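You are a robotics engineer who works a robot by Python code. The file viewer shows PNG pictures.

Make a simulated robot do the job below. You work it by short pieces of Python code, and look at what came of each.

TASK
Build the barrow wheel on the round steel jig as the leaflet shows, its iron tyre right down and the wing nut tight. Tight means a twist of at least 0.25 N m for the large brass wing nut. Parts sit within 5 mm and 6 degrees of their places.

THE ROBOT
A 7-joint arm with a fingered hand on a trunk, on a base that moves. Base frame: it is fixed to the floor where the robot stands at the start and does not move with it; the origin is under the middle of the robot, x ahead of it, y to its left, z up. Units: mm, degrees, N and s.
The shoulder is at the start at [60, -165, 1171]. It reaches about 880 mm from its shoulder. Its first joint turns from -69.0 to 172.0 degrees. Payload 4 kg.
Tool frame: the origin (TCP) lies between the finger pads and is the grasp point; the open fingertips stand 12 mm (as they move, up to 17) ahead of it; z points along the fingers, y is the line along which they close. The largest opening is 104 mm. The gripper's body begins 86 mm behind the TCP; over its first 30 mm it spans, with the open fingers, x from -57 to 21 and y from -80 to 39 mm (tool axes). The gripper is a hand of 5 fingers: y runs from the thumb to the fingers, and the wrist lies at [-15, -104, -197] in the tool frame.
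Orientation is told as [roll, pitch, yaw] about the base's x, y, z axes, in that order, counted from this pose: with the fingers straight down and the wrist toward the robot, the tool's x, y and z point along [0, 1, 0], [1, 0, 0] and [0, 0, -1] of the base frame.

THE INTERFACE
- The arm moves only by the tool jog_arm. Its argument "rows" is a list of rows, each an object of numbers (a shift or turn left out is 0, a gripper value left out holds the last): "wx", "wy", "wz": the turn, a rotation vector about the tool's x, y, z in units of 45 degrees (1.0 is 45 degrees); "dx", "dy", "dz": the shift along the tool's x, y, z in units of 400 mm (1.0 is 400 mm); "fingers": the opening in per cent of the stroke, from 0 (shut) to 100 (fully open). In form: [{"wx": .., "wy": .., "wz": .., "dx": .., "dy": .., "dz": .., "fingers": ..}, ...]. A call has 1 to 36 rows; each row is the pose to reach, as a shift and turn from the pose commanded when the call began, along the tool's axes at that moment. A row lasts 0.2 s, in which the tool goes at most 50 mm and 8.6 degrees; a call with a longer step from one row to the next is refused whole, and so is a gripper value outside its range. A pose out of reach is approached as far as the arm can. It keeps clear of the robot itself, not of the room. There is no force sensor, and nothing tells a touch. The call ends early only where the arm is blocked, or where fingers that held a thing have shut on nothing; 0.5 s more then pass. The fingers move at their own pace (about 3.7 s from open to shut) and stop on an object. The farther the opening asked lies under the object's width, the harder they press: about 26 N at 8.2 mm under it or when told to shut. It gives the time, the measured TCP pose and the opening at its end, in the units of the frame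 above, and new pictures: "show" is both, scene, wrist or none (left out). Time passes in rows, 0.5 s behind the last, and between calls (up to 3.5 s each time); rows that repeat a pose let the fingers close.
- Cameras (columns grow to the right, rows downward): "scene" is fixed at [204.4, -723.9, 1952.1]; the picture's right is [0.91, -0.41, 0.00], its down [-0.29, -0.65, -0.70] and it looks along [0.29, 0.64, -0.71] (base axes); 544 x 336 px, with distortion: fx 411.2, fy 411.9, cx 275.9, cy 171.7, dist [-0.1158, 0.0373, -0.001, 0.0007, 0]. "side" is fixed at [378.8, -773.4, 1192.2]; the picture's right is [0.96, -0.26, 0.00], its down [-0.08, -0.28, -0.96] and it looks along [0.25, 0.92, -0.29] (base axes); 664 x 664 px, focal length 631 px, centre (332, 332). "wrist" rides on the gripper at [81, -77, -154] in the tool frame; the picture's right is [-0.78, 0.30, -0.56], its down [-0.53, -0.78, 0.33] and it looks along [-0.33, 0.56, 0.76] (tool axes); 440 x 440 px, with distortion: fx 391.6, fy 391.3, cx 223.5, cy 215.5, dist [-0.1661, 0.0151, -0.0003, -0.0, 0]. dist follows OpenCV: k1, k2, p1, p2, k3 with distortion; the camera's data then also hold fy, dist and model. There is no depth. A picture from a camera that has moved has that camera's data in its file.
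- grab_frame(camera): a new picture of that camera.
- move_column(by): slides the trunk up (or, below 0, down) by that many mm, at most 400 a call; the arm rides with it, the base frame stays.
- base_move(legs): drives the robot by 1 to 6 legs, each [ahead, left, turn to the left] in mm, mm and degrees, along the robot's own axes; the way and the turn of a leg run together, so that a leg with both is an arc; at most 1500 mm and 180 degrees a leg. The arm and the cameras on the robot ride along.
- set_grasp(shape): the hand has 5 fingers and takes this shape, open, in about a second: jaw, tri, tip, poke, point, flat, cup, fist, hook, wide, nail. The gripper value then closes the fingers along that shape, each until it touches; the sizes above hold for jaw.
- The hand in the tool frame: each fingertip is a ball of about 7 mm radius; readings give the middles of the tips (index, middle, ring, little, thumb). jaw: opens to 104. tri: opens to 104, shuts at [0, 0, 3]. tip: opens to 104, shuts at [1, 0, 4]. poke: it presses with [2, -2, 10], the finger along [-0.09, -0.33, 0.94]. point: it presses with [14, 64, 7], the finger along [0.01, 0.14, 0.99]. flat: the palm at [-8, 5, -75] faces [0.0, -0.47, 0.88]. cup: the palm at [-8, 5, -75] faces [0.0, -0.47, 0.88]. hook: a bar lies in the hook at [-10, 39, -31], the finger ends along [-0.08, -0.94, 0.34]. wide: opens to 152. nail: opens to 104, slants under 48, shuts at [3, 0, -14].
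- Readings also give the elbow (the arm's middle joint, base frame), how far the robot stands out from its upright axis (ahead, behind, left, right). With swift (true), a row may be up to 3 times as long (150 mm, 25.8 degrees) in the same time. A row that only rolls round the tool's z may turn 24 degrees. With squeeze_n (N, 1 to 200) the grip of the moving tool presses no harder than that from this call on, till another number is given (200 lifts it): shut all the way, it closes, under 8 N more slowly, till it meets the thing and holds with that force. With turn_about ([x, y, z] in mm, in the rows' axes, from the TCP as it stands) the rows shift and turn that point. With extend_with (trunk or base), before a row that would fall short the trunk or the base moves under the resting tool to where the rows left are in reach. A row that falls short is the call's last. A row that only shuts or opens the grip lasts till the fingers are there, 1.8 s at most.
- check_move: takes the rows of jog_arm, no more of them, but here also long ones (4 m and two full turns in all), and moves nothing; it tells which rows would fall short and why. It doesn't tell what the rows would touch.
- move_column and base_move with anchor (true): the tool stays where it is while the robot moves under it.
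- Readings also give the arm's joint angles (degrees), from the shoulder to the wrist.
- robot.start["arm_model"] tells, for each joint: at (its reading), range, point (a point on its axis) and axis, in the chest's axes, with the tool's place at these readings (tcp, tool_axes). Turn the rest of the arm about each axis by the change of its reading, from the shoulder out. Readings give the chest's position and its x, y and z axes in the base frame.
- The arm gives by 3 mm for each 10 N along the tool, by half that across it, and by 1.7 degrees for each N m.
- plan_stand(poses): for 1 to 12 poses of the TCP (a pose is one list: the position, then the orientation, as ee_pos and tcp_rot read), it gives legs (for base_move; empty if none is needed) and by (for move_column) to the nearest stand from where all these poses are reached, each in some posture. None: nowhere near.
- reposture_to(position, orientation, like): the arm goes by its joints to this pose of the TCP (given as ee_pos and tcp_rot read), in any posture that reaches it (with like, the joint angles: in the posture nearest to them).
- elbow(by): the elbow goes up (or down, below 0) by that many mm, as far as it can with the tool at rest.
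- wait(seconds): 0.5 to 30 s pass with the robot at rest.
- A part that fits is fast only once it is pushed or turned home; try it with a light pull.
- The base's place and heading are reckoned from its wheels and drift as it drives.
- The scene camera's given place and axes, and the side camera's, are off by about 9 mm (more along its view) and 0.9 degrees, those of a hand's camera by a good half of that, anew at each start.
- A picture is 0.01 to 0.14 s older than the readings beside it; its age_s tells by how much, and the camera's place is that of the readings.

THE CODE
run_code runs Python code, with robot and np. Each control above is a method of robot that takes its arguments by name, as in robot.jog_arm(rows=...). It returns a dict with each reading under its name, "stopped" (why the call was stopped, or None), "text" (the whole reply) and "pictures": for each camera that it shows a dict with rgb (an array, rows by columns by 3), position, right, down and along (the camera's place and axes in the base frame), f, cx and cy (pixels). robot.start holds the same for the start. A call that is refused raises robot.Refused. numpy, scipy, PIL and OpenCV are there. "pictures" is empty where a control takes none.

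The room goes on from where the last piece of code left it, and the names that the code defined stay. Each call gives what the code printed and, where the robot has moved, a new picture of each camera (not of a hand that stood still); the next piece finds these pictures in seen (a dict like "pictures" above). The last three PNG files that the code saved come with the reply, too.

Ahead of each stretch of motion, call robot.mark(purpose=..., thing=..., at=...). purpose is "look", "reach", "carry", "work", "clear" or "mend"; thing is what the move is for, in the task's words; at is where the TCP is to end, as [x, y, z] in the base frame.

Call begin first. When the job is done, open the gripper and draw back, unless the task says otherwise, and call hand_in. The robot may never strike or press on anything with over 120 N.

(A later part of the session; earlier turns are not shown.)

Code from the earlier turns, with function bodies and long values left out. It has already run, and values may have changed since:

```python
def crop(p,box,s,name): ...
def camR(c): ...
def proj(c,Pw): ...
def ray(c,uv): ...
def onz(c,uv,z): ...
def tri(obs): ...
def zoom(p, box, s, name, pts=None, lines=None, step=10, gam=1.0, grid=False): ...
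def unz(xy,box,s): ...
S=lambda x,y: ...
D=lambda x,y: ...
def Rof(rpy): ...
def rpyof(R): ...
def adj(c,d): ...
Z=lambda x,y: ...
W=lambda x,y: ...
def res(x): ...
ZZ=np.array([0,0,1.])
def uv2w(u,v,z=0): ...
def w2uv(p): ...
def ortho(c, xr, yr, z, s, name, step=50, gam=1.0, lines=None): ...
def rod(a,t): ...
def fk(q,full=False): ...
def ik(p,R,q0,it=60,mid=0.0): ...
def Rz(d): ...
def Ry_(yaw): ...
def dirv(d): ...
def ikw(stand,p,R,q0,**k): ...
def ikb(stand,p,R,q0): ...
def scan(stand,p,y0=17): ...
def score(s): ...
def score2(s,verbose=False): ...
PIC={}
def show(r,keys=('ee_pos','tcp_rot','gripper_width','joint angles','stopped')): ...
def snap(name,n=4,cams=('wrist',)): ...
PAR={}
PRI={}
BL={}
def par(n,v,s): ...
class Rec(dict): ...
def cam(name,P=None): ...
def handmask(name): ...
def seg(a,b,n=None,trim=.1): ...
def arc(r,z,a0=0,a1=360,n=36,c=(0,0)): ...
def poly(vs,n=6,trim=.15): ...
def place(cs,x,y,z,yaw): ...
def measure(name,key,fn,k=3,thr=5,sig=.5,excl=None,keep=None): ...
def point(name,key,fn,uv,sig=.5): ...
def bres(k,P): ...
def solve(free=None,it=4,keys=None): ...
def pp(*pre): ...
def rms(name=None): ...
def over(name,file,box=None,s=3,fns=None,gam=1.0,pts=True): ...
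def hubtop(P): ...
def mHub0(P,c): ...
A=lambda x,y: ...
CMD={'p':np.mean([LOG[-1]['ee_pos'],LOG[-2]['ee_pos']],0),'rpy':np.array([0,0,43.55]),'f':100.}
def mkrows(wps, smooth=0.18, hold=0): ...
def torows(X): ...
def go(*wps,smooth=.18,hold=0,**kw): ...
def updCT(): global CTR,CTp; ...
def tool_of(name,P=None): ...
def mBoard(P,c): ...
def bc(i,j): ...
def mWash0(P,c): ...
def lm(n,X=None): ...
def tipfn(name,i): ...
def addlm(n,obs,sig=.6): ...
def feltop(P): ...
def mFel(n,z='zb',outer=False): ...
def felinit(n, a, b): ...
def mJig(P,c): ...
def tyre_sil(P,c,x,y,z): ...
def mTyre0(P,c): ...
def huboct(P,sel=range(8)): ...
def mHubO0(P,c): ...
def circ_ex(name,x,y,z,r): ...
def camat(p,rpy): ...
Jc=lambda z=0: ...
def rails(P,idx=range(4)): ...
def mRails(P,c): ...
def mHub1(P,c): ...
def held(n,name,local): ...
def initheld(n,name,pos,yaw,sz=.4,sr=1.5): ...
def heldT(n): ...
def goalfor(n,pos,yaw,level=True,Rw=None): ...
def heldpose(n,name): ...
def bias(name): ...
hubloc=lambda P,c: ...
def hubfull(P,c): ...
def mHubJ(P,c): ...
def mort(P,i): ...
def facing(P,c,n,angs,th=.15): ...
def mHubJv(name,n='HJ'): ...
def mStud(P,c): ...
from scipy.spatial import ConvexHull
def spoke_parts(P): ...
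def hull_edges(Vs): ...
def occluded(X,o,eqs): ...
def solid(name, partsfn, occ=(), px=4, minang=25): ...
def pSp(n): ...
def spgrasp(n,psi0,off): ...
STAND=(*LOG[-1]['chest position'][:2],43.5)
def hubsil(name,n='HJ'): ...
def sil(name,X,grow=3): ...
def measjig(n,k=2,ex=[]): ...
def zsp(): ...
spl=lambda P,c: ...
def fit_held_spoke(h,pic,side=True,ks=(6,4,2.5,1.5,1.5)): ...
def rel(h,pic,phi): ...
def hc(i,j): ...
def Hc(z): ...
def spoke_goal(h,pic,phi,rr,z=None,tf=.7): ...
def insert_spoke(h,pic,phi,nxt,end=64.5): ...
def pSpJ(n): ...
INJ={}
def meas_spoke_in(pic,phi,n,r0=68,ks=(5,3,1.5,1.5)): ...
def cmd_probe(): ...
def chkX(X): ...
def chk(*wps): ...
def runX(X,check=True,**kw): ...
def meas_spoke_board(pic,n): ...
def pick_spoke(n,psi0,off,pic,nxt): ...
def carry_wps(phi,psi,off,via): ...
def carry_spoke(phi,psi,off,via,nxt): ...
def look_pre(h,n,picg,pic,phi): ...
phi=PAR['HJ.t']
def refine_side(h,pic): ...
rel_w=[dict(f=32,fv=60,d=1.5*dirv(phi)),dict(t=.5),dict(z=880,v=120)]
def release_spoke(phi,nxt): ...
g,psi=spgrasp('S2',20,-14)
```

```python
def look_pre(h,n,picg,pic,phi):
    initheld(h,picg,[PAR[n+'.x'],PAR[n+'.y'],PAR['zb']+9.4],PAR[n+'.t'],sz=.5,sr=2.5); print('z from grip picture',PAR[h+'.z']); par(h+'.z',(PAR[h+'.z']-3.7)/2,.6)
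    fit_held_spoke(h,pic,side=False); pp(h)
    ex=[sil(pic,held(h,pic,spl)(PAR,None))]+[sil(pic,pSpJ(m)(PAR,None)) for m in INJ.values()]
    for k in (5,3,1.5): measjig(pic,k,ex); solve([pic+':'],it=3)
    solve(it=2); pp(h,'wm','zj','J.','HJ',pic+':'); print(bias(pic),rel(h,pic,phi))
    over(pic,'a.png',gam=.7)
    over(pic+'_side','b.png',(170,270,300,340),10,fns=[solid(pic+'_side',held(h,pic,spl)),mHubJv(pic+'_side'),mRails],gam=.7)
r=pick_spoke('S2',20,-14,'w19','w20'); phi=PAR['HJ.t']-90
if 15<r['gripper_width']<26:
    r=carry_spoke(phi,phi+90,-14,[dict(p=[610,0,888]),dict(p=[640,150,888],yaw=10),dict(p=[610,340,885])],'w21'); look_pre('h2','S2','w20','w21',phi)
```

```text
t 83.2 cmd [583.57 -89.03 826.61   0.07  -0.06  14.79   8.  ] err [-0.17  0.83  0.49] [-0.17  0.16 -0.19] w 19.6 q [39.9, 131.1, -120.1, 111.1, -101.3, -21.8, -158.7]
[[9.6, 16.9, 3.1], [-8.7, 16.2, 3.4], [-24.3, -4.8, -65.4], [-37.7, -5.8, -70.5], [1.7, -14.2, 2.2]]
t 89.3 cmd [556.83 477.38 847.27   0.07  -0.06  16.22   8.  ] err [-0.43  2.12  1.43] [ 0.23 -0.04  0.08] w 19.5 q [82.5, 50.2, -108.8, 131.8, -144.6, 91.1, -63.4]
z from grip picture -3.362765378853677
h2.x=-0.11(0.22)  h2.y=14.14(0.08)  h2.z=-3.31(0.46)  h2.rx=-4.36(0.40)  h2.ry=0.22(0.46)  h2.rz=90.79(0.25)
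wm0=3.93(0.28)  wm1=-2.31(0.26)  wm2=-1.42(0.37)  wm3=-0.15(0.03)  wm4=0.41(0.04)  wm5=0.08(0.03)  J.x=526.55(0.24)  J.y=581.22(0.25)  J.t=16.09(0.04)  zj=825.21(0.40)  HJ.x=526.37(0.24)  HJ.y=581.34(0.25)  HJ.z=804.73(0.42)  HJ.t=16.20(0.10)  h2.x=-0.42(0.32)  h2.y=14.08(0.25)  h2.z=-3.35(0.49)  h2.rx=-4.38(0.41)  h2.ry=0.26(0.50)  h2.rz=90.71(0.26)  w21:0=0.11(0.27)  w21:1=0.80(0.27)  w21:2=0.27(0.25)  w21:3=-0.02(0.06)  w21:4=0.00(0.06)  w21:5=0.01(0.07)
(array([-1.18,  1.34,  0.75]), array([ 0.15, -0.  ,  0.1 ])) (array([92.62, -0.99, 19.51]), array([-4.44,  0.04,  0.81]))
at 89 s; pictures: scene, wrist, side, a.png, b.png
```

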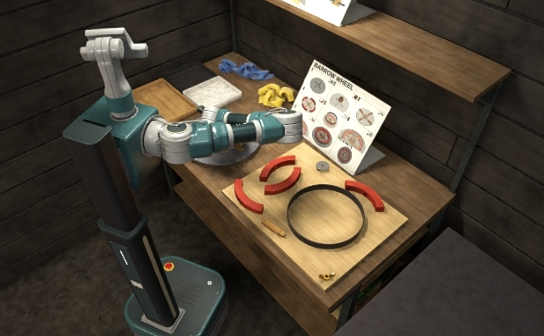

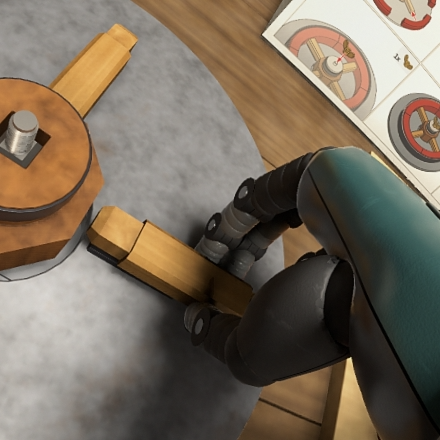

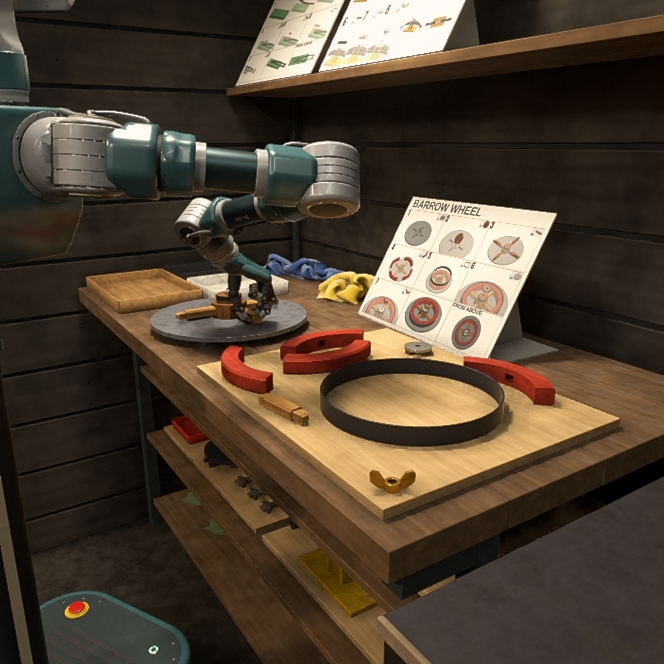

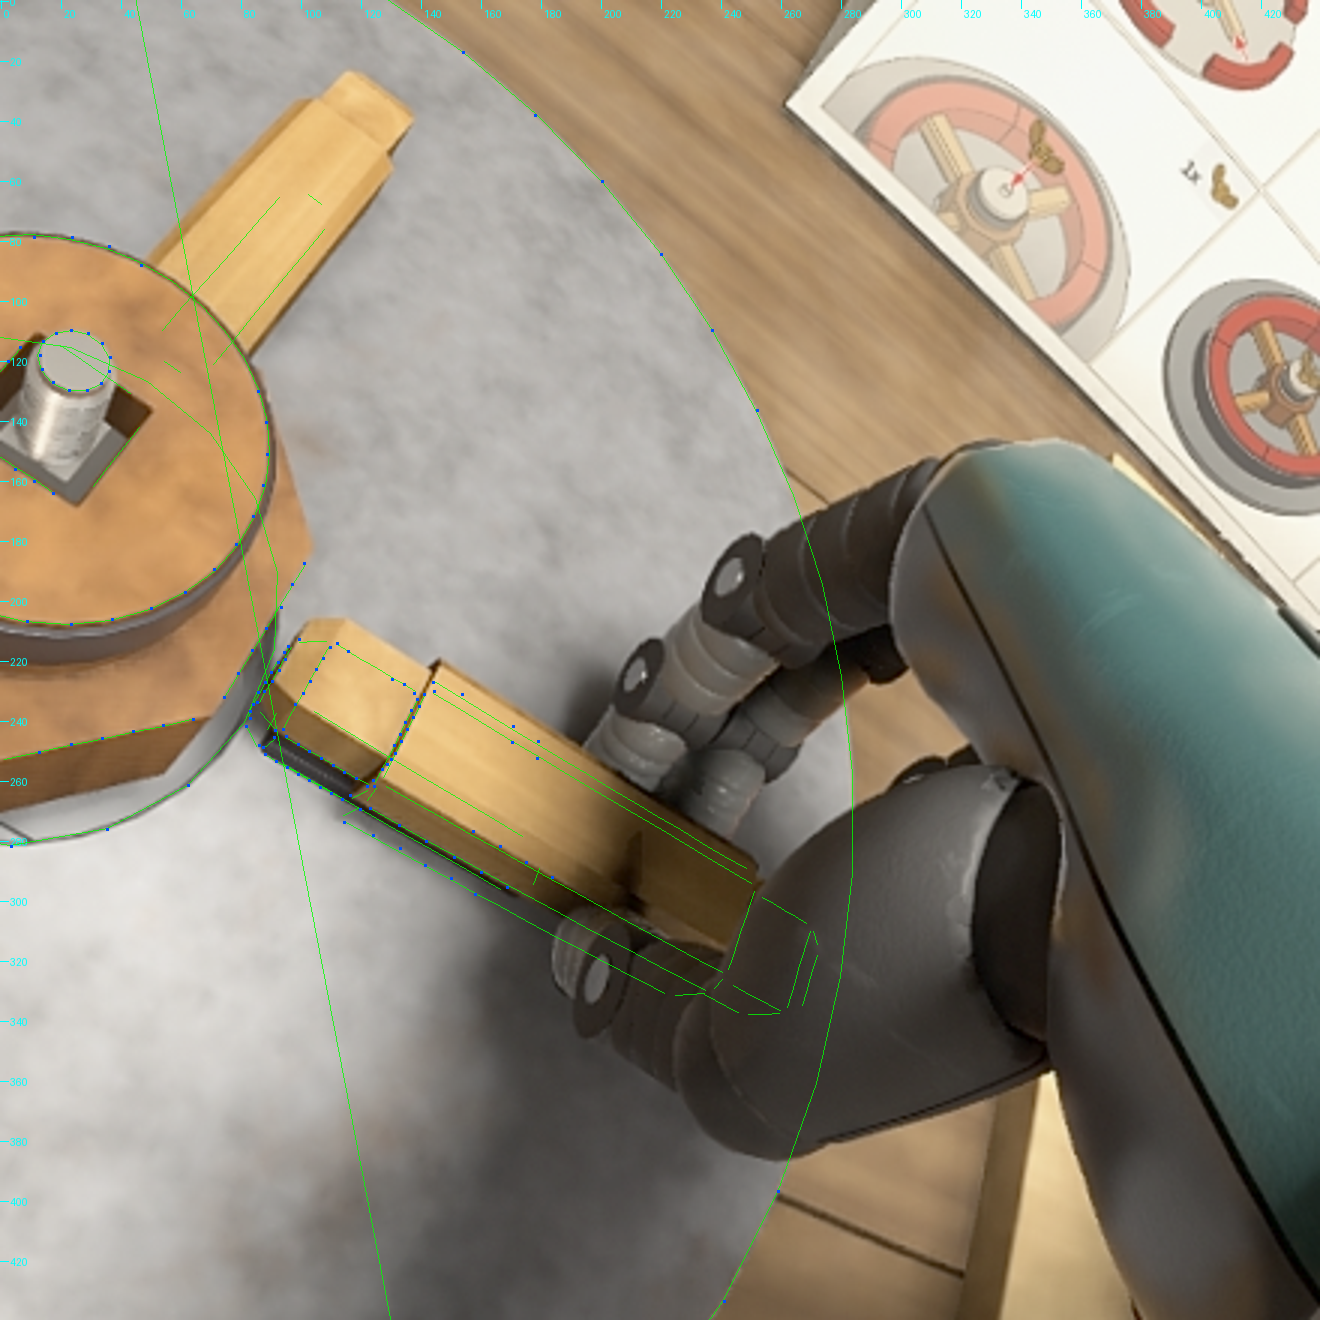

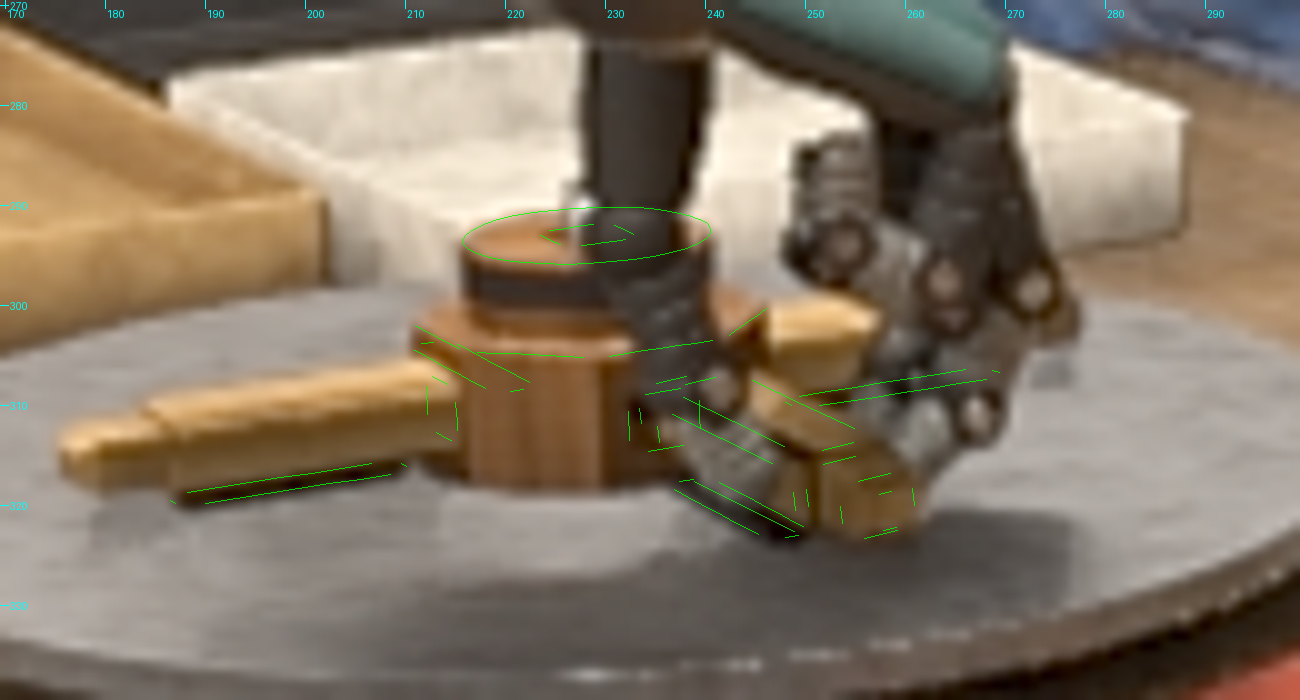

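```python
PAR['h2.x']=2.3;PAR['h2.rx']=1;PAR['h2.ry']=.5;PAR['h2.rz']=89.4
fit_held_spoke('h2','w21',side=False,ks=(2.5,2,1.5,1.5)); pp('h2'); print(rel('h2','w21',phi)); over('w21','a.png',(40,170,280,350),5,gam=.8)
```

```text
h2.x=3.28(0.20)  h2.y=13.91(0.07)  h2.z=-3.86(0.40)  h2.rx=0.96(0.31)  h2.ry=0.32(0.40)  h2.rz=89.47(0.21)
(array([92.78,  2.72, 19.  ]), array([ 0.91,  0.1 , -0.42]))
at 89 s; pictures: a.png
```

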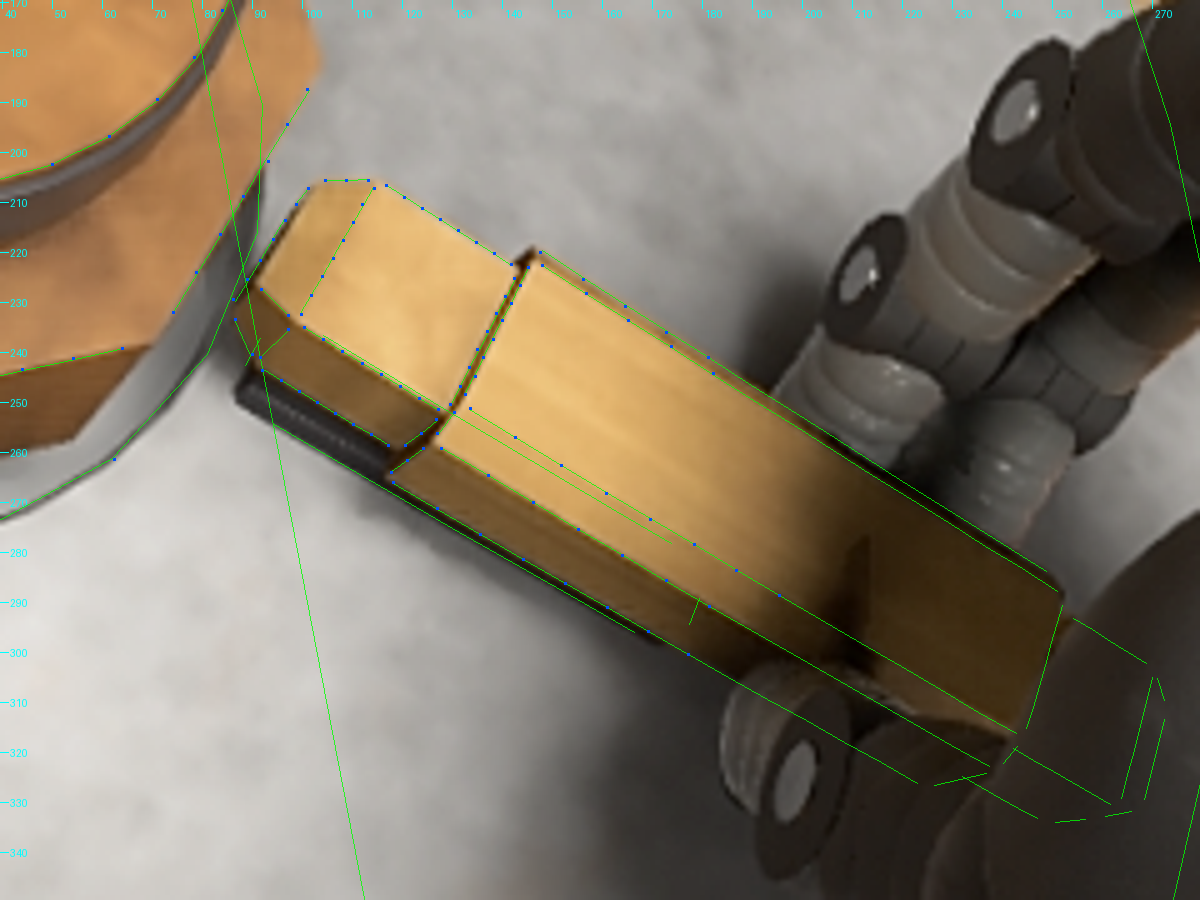

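```python
r=insert_spoke('h2','w21',phi,'w22',end=65); meas_spoke_in('w22',phi,'Kc',ks=(3,2,1.5)); print(rel('h2','w22',phi))
over('w22','a.png',gam=.7)
```

```text
t 92.2 cmd [546.53 503.3  842.53   0.07  -0.67  16.64   8.  ] err [ 1.47 -0.4  -0.43] [ 0.23 -0.03  0.06] w 19.5 q [81.4, 45.0, -108.0, 128.9, -144.4, 92.6, -61.9]
[[9.6, 16.9, 3.1], [-8.2, 17.1, 2.9], [-25.3, -5.1, -65.0], [-37.7, -5.8, -70.5], [0.1, -14.4, 1.7]]
Kc.r=67.98(4.00)  Kc.l=-0.20(0.28)  Kc.t=-73.52(0.26)  Kc.z=13.98(0.34)
(array([-0.36, -0.97,  0.37]), array([0.13, 0.09, 0.13]))
(array([67.45,  0.13, 13.91]), array([0.38, 0.11, 0.02]))
at 92 s; pictures: scene, wrist, side, a.png
```

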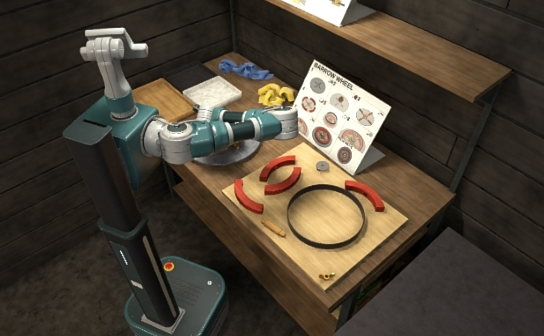

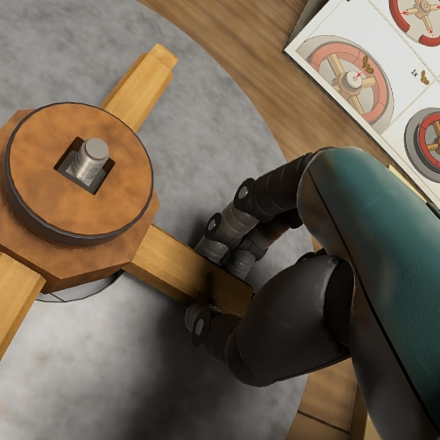

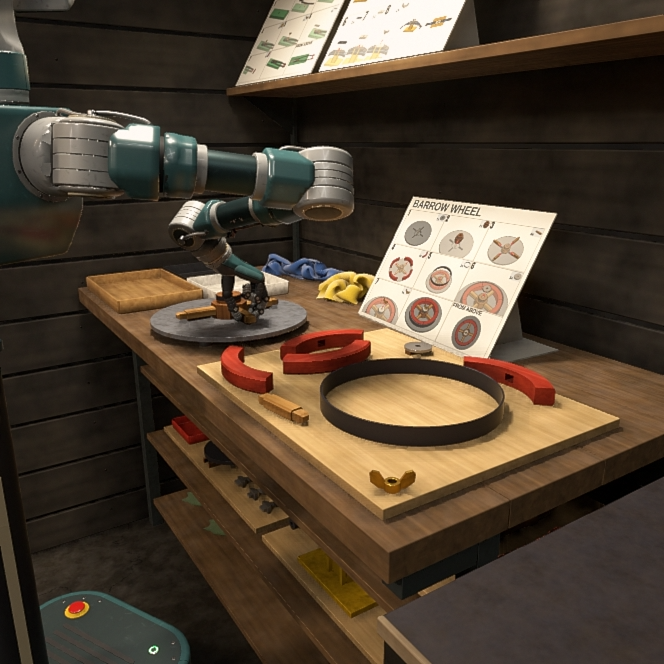

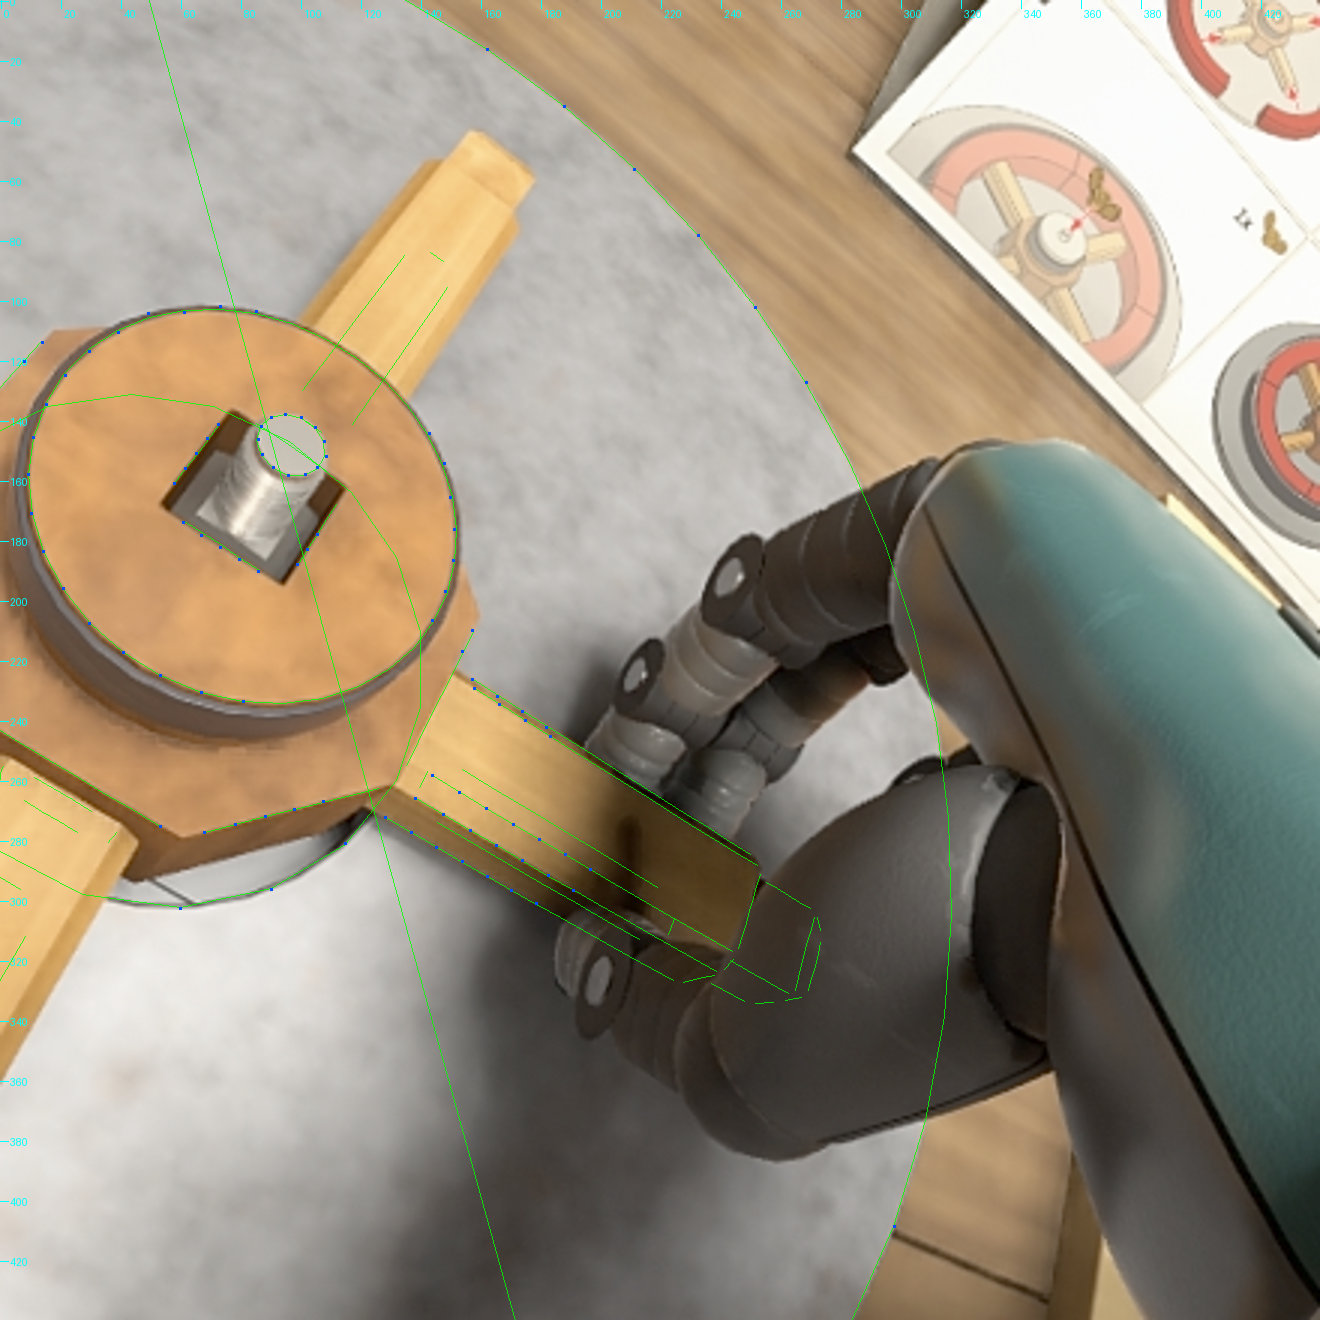

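```python
del BL[('w22','hub')]
release_spoke(phi,'w23')
g,psi=spgrasp('S1',20,14)
def first_ok(cands):
    for w in cands:
        ok,t=chkX(mkrows(w))
        if ok: return w
        print(t[:160])
    raise RuntimeError('no path')
w=first_ok([via+[dict(p=g+[15,10,60],rpy=[0,0,psi]),dict(p=g+[0,0,36],v=100),dict(p=g,v=60)] for via in ([dict(p=[610,340,885],f=32),dict(p=[610,170,885])],[dict(p=[630,340,885],f=32),dict(p=[650,150,885],yaw=10)])])
robot.mark(purpose='reach',thing='spoke',at=list(g))
r=go(*w[:-1])
snap('w24',cams=('wrist','side')); meas_spoke_board('w24','S1'); over('w24','b.png',gam=.7)
```

```text
t 95.3 cmd [546.95 501.86 880.     0.07  -0.67  16.64  30.  ] err [-0.05  1.54  0.1 ] [0.33 0.07 0.16] w 30.2 q [85.3, 46.2, -104.8, 131.7, -139.1, 95.1, -63.8]
would fall short: row 7, 8, 9, 10, 11, 12, 13, 14, 15, 16, 17, 18, 19, 20 (row 7: joint 4 at its end (1 is at the shoulder); short by 20.0 mm and 0.0 degrees; a
t 100.0 cmd [524.47  67.43 863.42   0.     0.    25.52  32.  ] err [-0.37  0.57 -0.02] [ 0.    0.   -0.02] w 32.0 q [59.5, 146.7, -117.6, 140.5, -163.9, 10.8, -115.1]
wm0=3.91(0.27)  wm1=-2.47(0.24)  wm2=-1.53(0.35)  wm3=-0.13(0.03)  wm4=0.41(0.03)  wm5=0.08(0.03)  zb=814.30(0.38)  S1.x=530.72(0.27)  S1.y=54.33(0.29)  S1.t=115.61(0.15)
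(array([ 0.17, -0.51, -0.86]), array([ 0.08,  0.14, -0.17]))
at 100 s; pictures: scene, wrist, side, b.png
```

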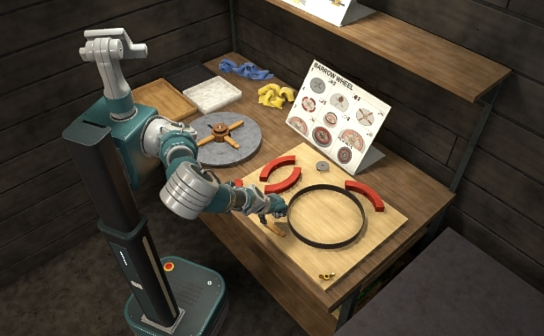

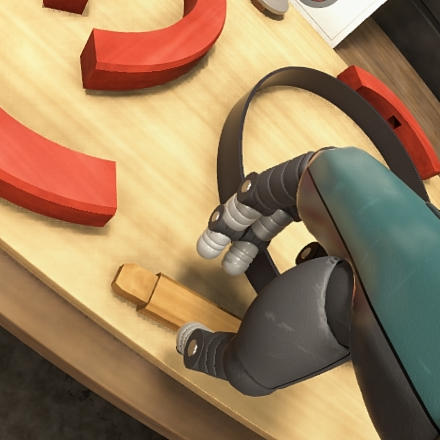

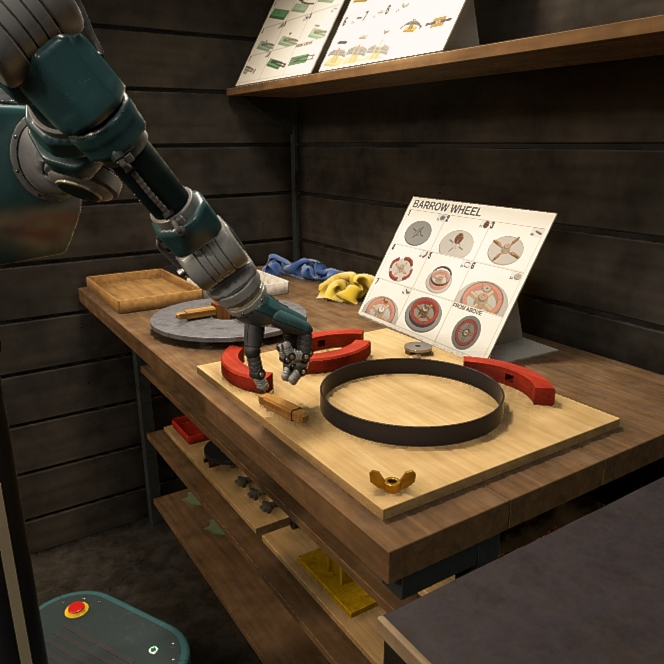

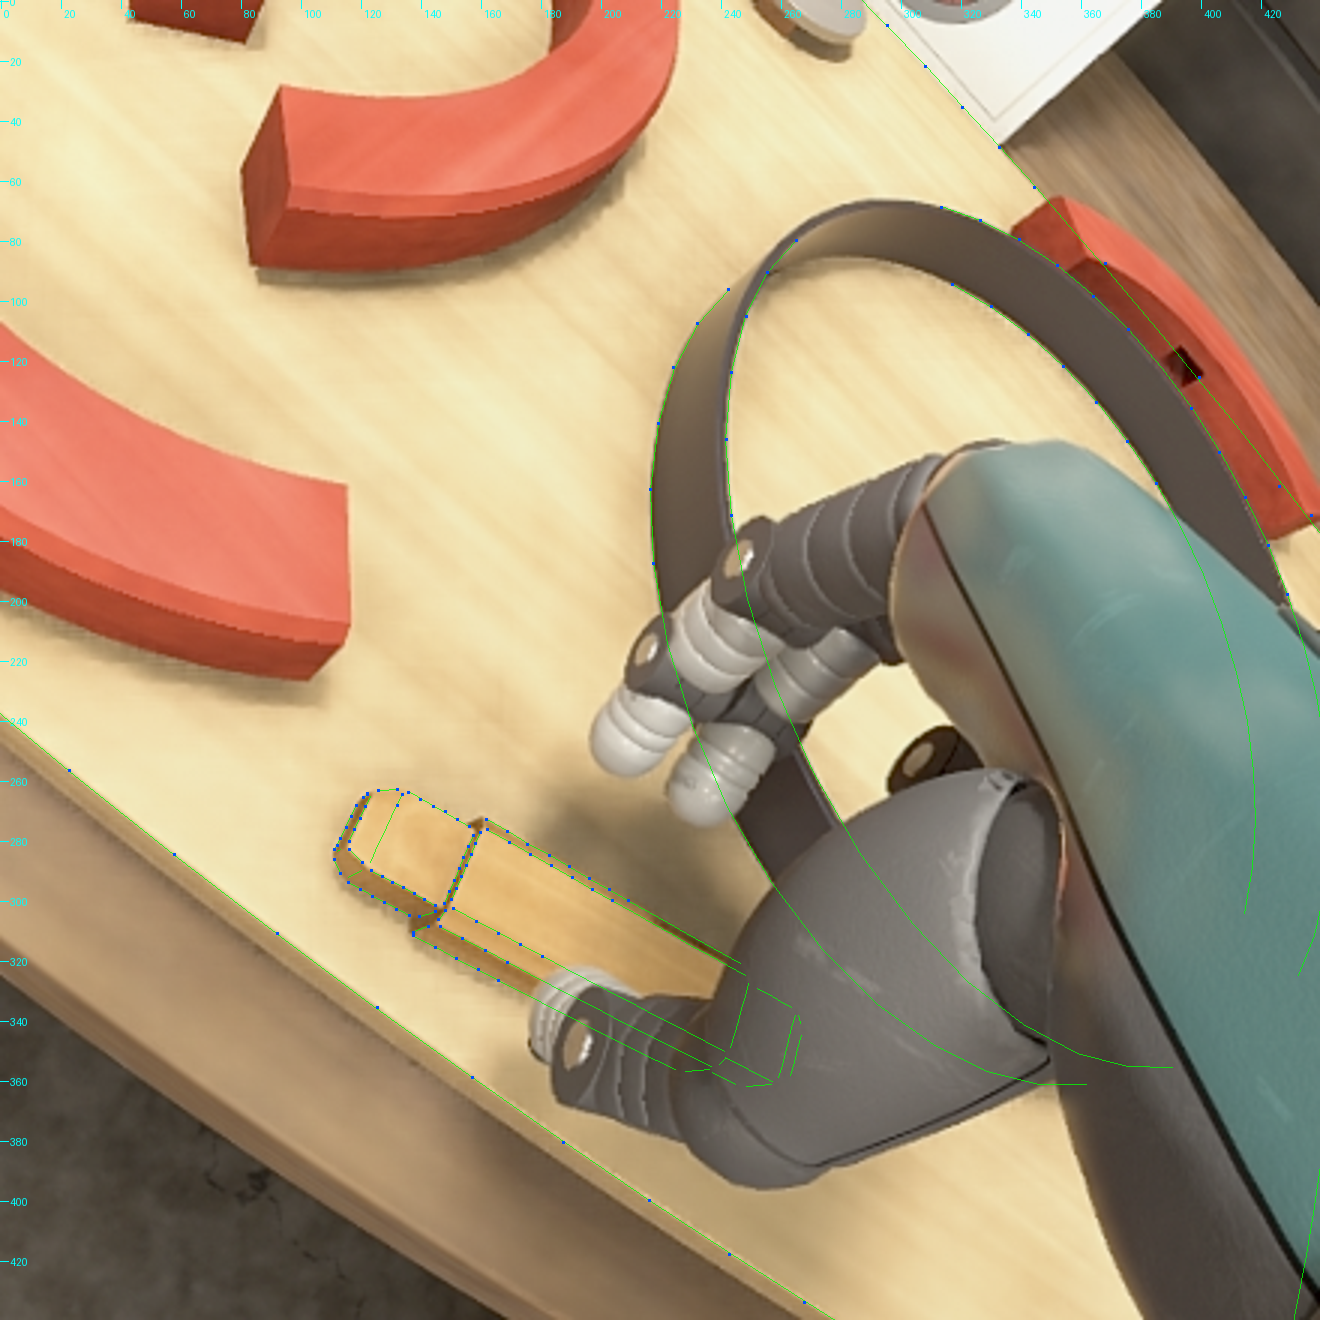

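```python
phi=PAR['HJ.t']+90; g,psi=spgrasp('S1',20,14)
def carry_wps(phi,psi,off,via):
    pre=Jc(zsp()+3.7+4)+(95+abs(off))*dirv(phi)-2.3*dirv(psi)
    return [dict(z=855,v=120),*via,dict(p=pre+[0,0,40]+8*dirv(phi),yaw=psi),dict(p=pre,v=70)]
via=[dict(p=[570,85,882],yaw=18),dict(p=[660,160,888],yaw=5),dict(p=[640,350,895]),dict(p=[560,650,915],yaw=14)]
ok=chk(dict(p=g-1.2*dirv(psi),v=60),*carry_wps(phi,phi-90,14,via))
def look_pre(h,n,picg,pic,phi):
    initheld(h,picg,[PAR[n+'.x'],PAR[n+'.y'],PAR['zb']+9.4],PAR[n+'.t'],sz=.5,sr=2.5); print('z from grip picture',PAR[h+'.z']); par(h+'.z',(PAR[h+'.z']-3.7)/2,.6); PAR[h+'.x']=2.4;PAR[h+'.rz']=89.2
    fit_held_spoke(h,pic,side=False,ks=(3,2,1.5,1.5)); pp(h)
    ex=[sil(pic,held(h,pic,spl)(PAR,None))]+[sil(pic,pSpJ(m)(PAR,None)) for m in INJ.values()]
    for k in (5,3,1.5): measjig(pic,k,ex); solve([pic+':'],it=3)
    solve([h,pic+':'],it=2); pp(h,pic+':'); print(bias(pic),rel(h,pic,phi))
    over(pic,'a.png',gam=.7)
    over(pic+'_side','b.png',(170,270,300,340),10,fns=[solid(pic+'_side',held(h,pic,spl)),mHubJv(pic+'_side'),mRails],gam=.7)
if ok:
    r=pick_spoke('S1',20,14,'w24','w25')
    if 15<r['gripper_width']<26:
        r=carry_spoke(phi,phi-90,14,via,'w26'); look_pre('h1','S1','w25','w26',phi)
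```

```text
every row is in reach
t 103.9 cmd [523.6   67.03 827.96  -0.06  -0.1   25.73   8.  ] err [-0.6   1.17  0.94] [0.16 0.1  0.07] w 19.5 q [70.2, 145.8, -125.6, 137.4, -156.1, 13.9, -129.7]
[[7.9, 17.4, 3.8], [-8.3, 18.0, 3.2], [-25.1, -5.4, -64.5], [-37.2, -5.1, -70.0], [-0.7, -14.0, 2.6]]
t 110.3 cmd [494.07 685.26 847.32  -0.06  -0.1   16.21   8.  ] err [ 0.73 -0.06  0.88] [ 0.46 -0.    0.09] w 19.3 q [79.2, 14.4, -99.1, 98.2, -136.4, 95.1, -65.5]
z from grip picture -4.519697981026433
h1.x=2.87(0.29)  h1.y=-15.15(0.16)  h1.z=-4.21(0.47)  h1.rx=1.28(0.46)  h1.ry=-0.02(0.51)  h1.rz=89.90(0.35)
h1.x=2.88(0.29)  h1.y=-15.15(0.16)  h1.z=-4.21(0.47)  h1.rx=1.28(0.46)  h1.ry=-0.02(0.51)  h1.rz=89.90(0.35)  w26:0=-0.38(0.26)  w26:1=-1.24(0.27)  w26:2=-0.80(0.29)  w26:3=0.13(0.06)  w26:4=-0.02(0.07)  w26:5=-0.02(0.07)
(array([-0.2 , -0.64, -0.45]), array([0.42, 0.08, 0.16])) (array([93.15, -0.4 , 17.24]), array([ 1.26, -0.38,  0.06]))
at 110 s; pictures: scene, wrist, side, a.png, b.png
```

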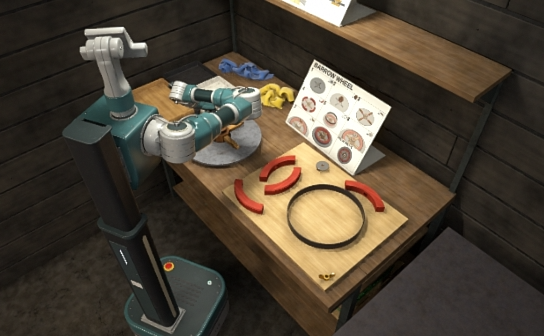

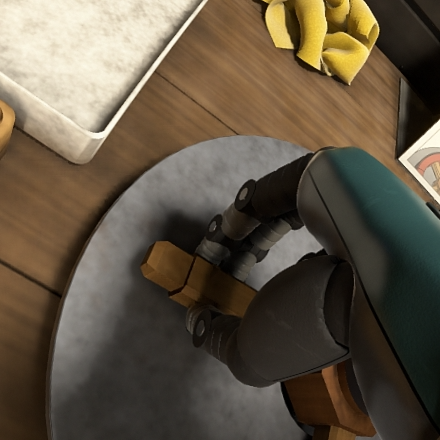

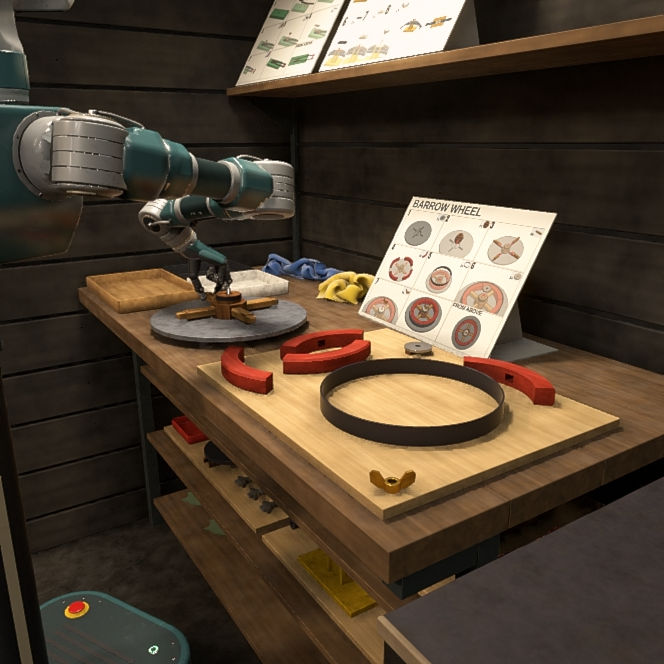

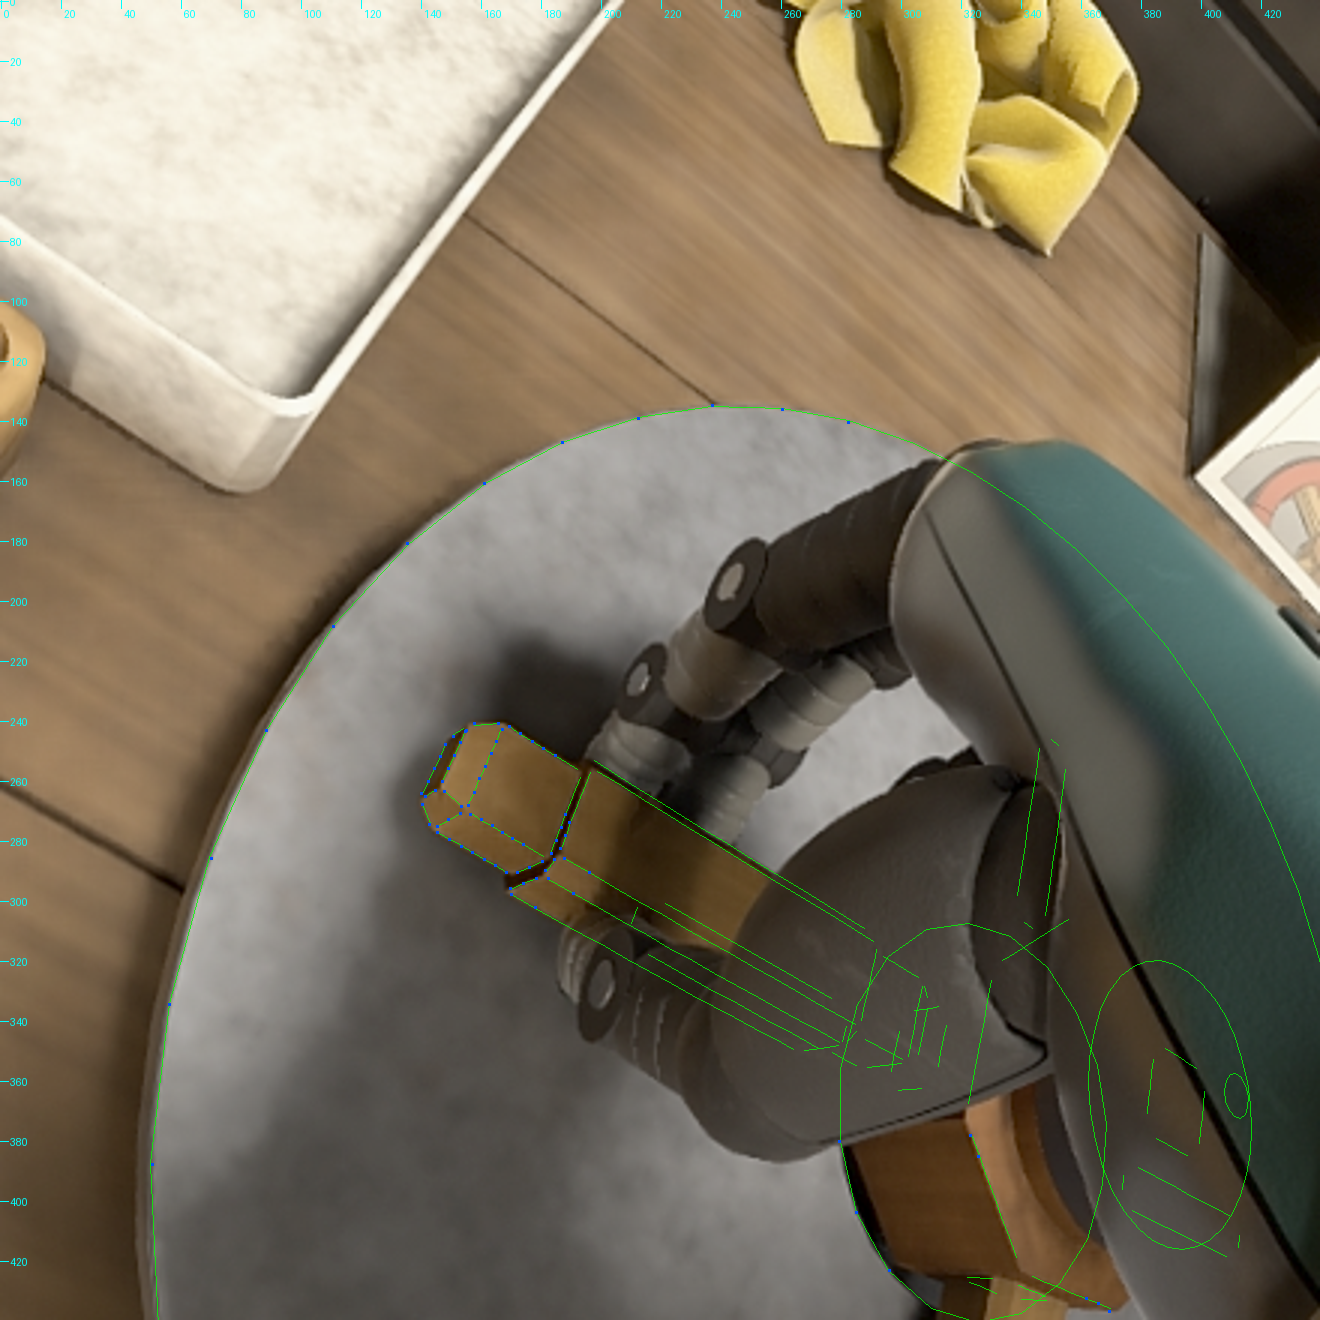

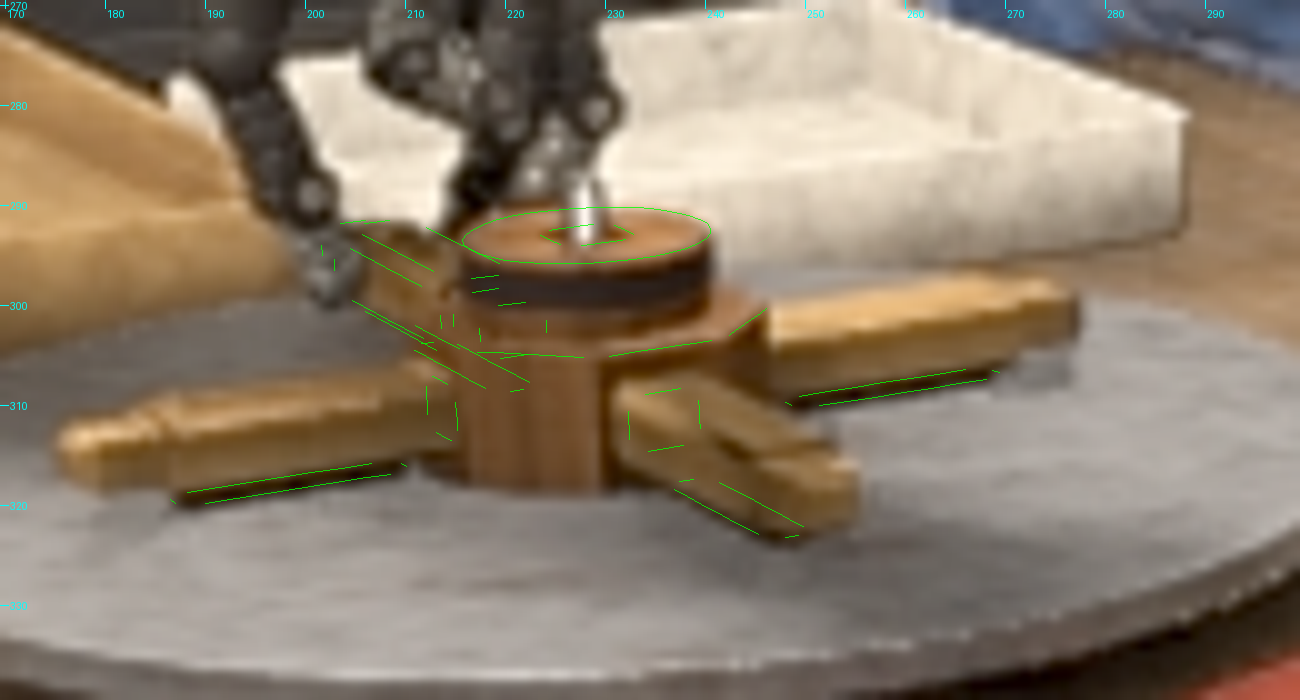

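```python
r=insert_spoke('h1','w26',phi,'w27',end=65); meas_spoke_in('w27',phi,'Kd',ks=(3,2,1.5)); print(rel('h1','w27',phi))
over('w27','a.png',gam=.7); del BL[('w27','hub')]
# full felloe model
par('fe.R',130,1.5); par('fe.cz',3,1.5)
def fel_curves(P):
    ri,ro,R,h,a,cz=[P['fe.'+k] for k in ['ri','ro','R','h','a','cz']]; o=np.array([115,0,0]); n=22
    cs=[arc(ri,h,-43,43,n),arc(ro,h,-43,43,n),arc(R,h-cz,-43,43,n),arc(R,cz,-43,43,n),arc(ri,0,-43,43,n)]
    for s in (1,-1):
        d=dirv(s*a); cs+=[seg(ri*d+h*ZZ,ro*d+h*ZZ,5,.15),seg(ri*d,ri*d+h*ZZ,4,.2),seg(R*d+cz*ZZ,R*d+(h-cz)*ZZ,4,.2),seg(ri*d,ro*d,4,.2)]
    return [q-o for q in cs]
def fel_normals():
    n=22; rad=arc(1,0,-43,43,n); up=np.tile(ZZ,(n,1)); N=[(up,-rad),(up,(up+rad)/2**.5),((up+rad)/2**.5,rad),(rad,(rad-up)/2**.5),(-rad,-up)]
    for s in (1,-1):
        d=dirv(s*45);e=dirv(s*135); T=lambda v,k:np.tile(v,(k,1)); N+=[(T(ZZ,5),T(e,5)),(T(-d,4),T(e,4)),(T(d,4),T(e,4)),(T(-ZZ,4),T(e,4))]
    return N
def fel_chunks(P,n=6):
    ri,ro,R,h,a,cz=[P['fe.'+k] for k in ['ri','ro','R','h','a','cz']]; A_=np.linspace(-a,a,n+1)
    return [np.array([r*dirv(t)+z*ZZ-[115,0,0] for t in A_[i:i+2] for r,z in [(ri+1,0),(ri+1,h),(ro,h),(R,h-cz),(R,cz),(ro,0)]]) for i in range(n)]
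def felmodel(name,tf,occ=()):
    # tf(localfn) -> model function in the world
    c=cam(name); o=c['position']; cs=tf(lambda P,c:fel_curves(P))(PAR,c); fr=tf(lambda P,c:[np.r_[np.zeros((1,3)),np.eye(3)]])(PAR,c)[0]; R=(fr[1:]-fr[0]).T
    EQ=[ConvexHull(v).equations for v in list(tf(lambda P,c:fel_chunks(P))(PAR,c))+list(occ)]; sel=[]
    for i,(X,(n1,n2)) in enumerate(zip(cs,fel_normals())):
        v=o-X; v/=np.linalg.norm(v,axis=1,keepdims=True); a=((n1@R.T)*v).sum(1); b=((n2@R.T)*v).sum(1)
        ok=(np.maximum(a,b)>.1)&~((np.minimum(a,b)>-.02)&(np.minimum(a,b)<.12))
        if i in (1,2): ch=b if i==1 else a; ok&=~((ch>-.02)&(ch<.4))
        for eq in EQ: ok&=~occluded(X,o,eq)
        idx=np.flatnonzero(ok)
        for run in np.split(idx,np.flatnonzero(np.diff(idx)>1)+1):
            if len(run)>1: sel.append((i,run))
    return tf(lambda P,c:(lambda cs:[cs[i][run] for i,run in sel])(fel_curves(P)))
def tfF(n,z='zb'): return lambda loc:(lambda P,c:place(loc(P,c),P[n+'.x'],P[n+'.y'],P[z],P[n+'.t']))
def chunksF(n,z='zb'): return tfF(n,z)(lambda P,c:fel_chunks(P))(PAR,None)
for k in list(BL):
    if k[0] in ('w20','w21','w22','w26','w27','w16','w17','w9','w16_side') and k[1][0] in 'hK' and k[1]!='hub': del BL[k]
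for k in (3,1.5):
    for pic,Fs in [('w1',['F2','F3']),('w2',['F2','F3']),('w3',['F2','F3']),('w7',['F4']),('w12',['F1']),('w13',['F3','F2']),('w16',['F2','F3']),('w24',['F1','F3']),('w4',['F2','F4']),('w5',['F2'])]:
        for F in Fs: measure(pic,F,felmodel(pic,tfF(F),sum([chunksF(G) for G in ['F1','F2','F3','F4'] if G!=F],[])),k=k,thr=4)
    solve(it=2)
pp('fe','F','zb','zj','ty','wm'); over('w24','b.png',gam=.9); over('w13','c.png',gam=.9)
```

```text
t 113.3 cmd [501.48 658.13 844.23  -0.43  -0.98  16.14   8.  ] err [-0.78  2.07  0.77] [-0.07 -0.02  0.16] w 19.3 q [79.3, 17.8, -100.5, 103.1, -137.4, 96.4, -64.0]
[[7.9, 17.4, 3.8], [-8.3, 18.0, 3.2], [-24.0, -3.9, -65.6], [-37.2, -5.1, -70.0], [-0.7, -14.0, 2.6]]
Kd.r=67.22(0.17)  Kd.l=0.00(0.38)  Kd.t=106.28(0.22)  Kd.z=14.46(0.33)
(array([-1.22,  1.36,  0.25]), array([-0.15,  0.19,  0.2 ]))
(array([67.17,  0.42, 15.15]), array([0.48, 0.56, 0.03]))
wm0=3.79(0.30)  wm1=-2.38(0.24)  wm2=-1.36(0.42)  wm3=-0.12(0.03)  wm4=0.41(0.03)  wm5=0.08(0.03)  zb=814.12(0.48)  fe.ri=100.86(0.25)  fe.ro=127.47(0.25)  fe.h=28.07(0.07)  fe.a=44.76(0.09)  F1.x=482.11(0.33)  F1.y=213.19(0.25)  F1.t=-170.32(0.08)  F2.x=656.72(0.22)  F2.y=327.40(0.33)  F2.t=-253.94(0.07)  F3.x=658.44(0.22)  F3.y=211.53(0.34)  F3.t=-73.72(0.07)  F4.x=911.04(0.38)  F4.y=53.42(0.31)  F4.t=18.19(0.11)  zj=825.00(0.49)  ty.r=133.58(0.11)  ty.h=27.89(0.11)  ty.w=2.27(0.10)  fe.R=130.06(0.24)  fe.cz=3.88(0.07)
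at 113 s; pictures: scene, wrist, side, a.png, b.png, c.png
```

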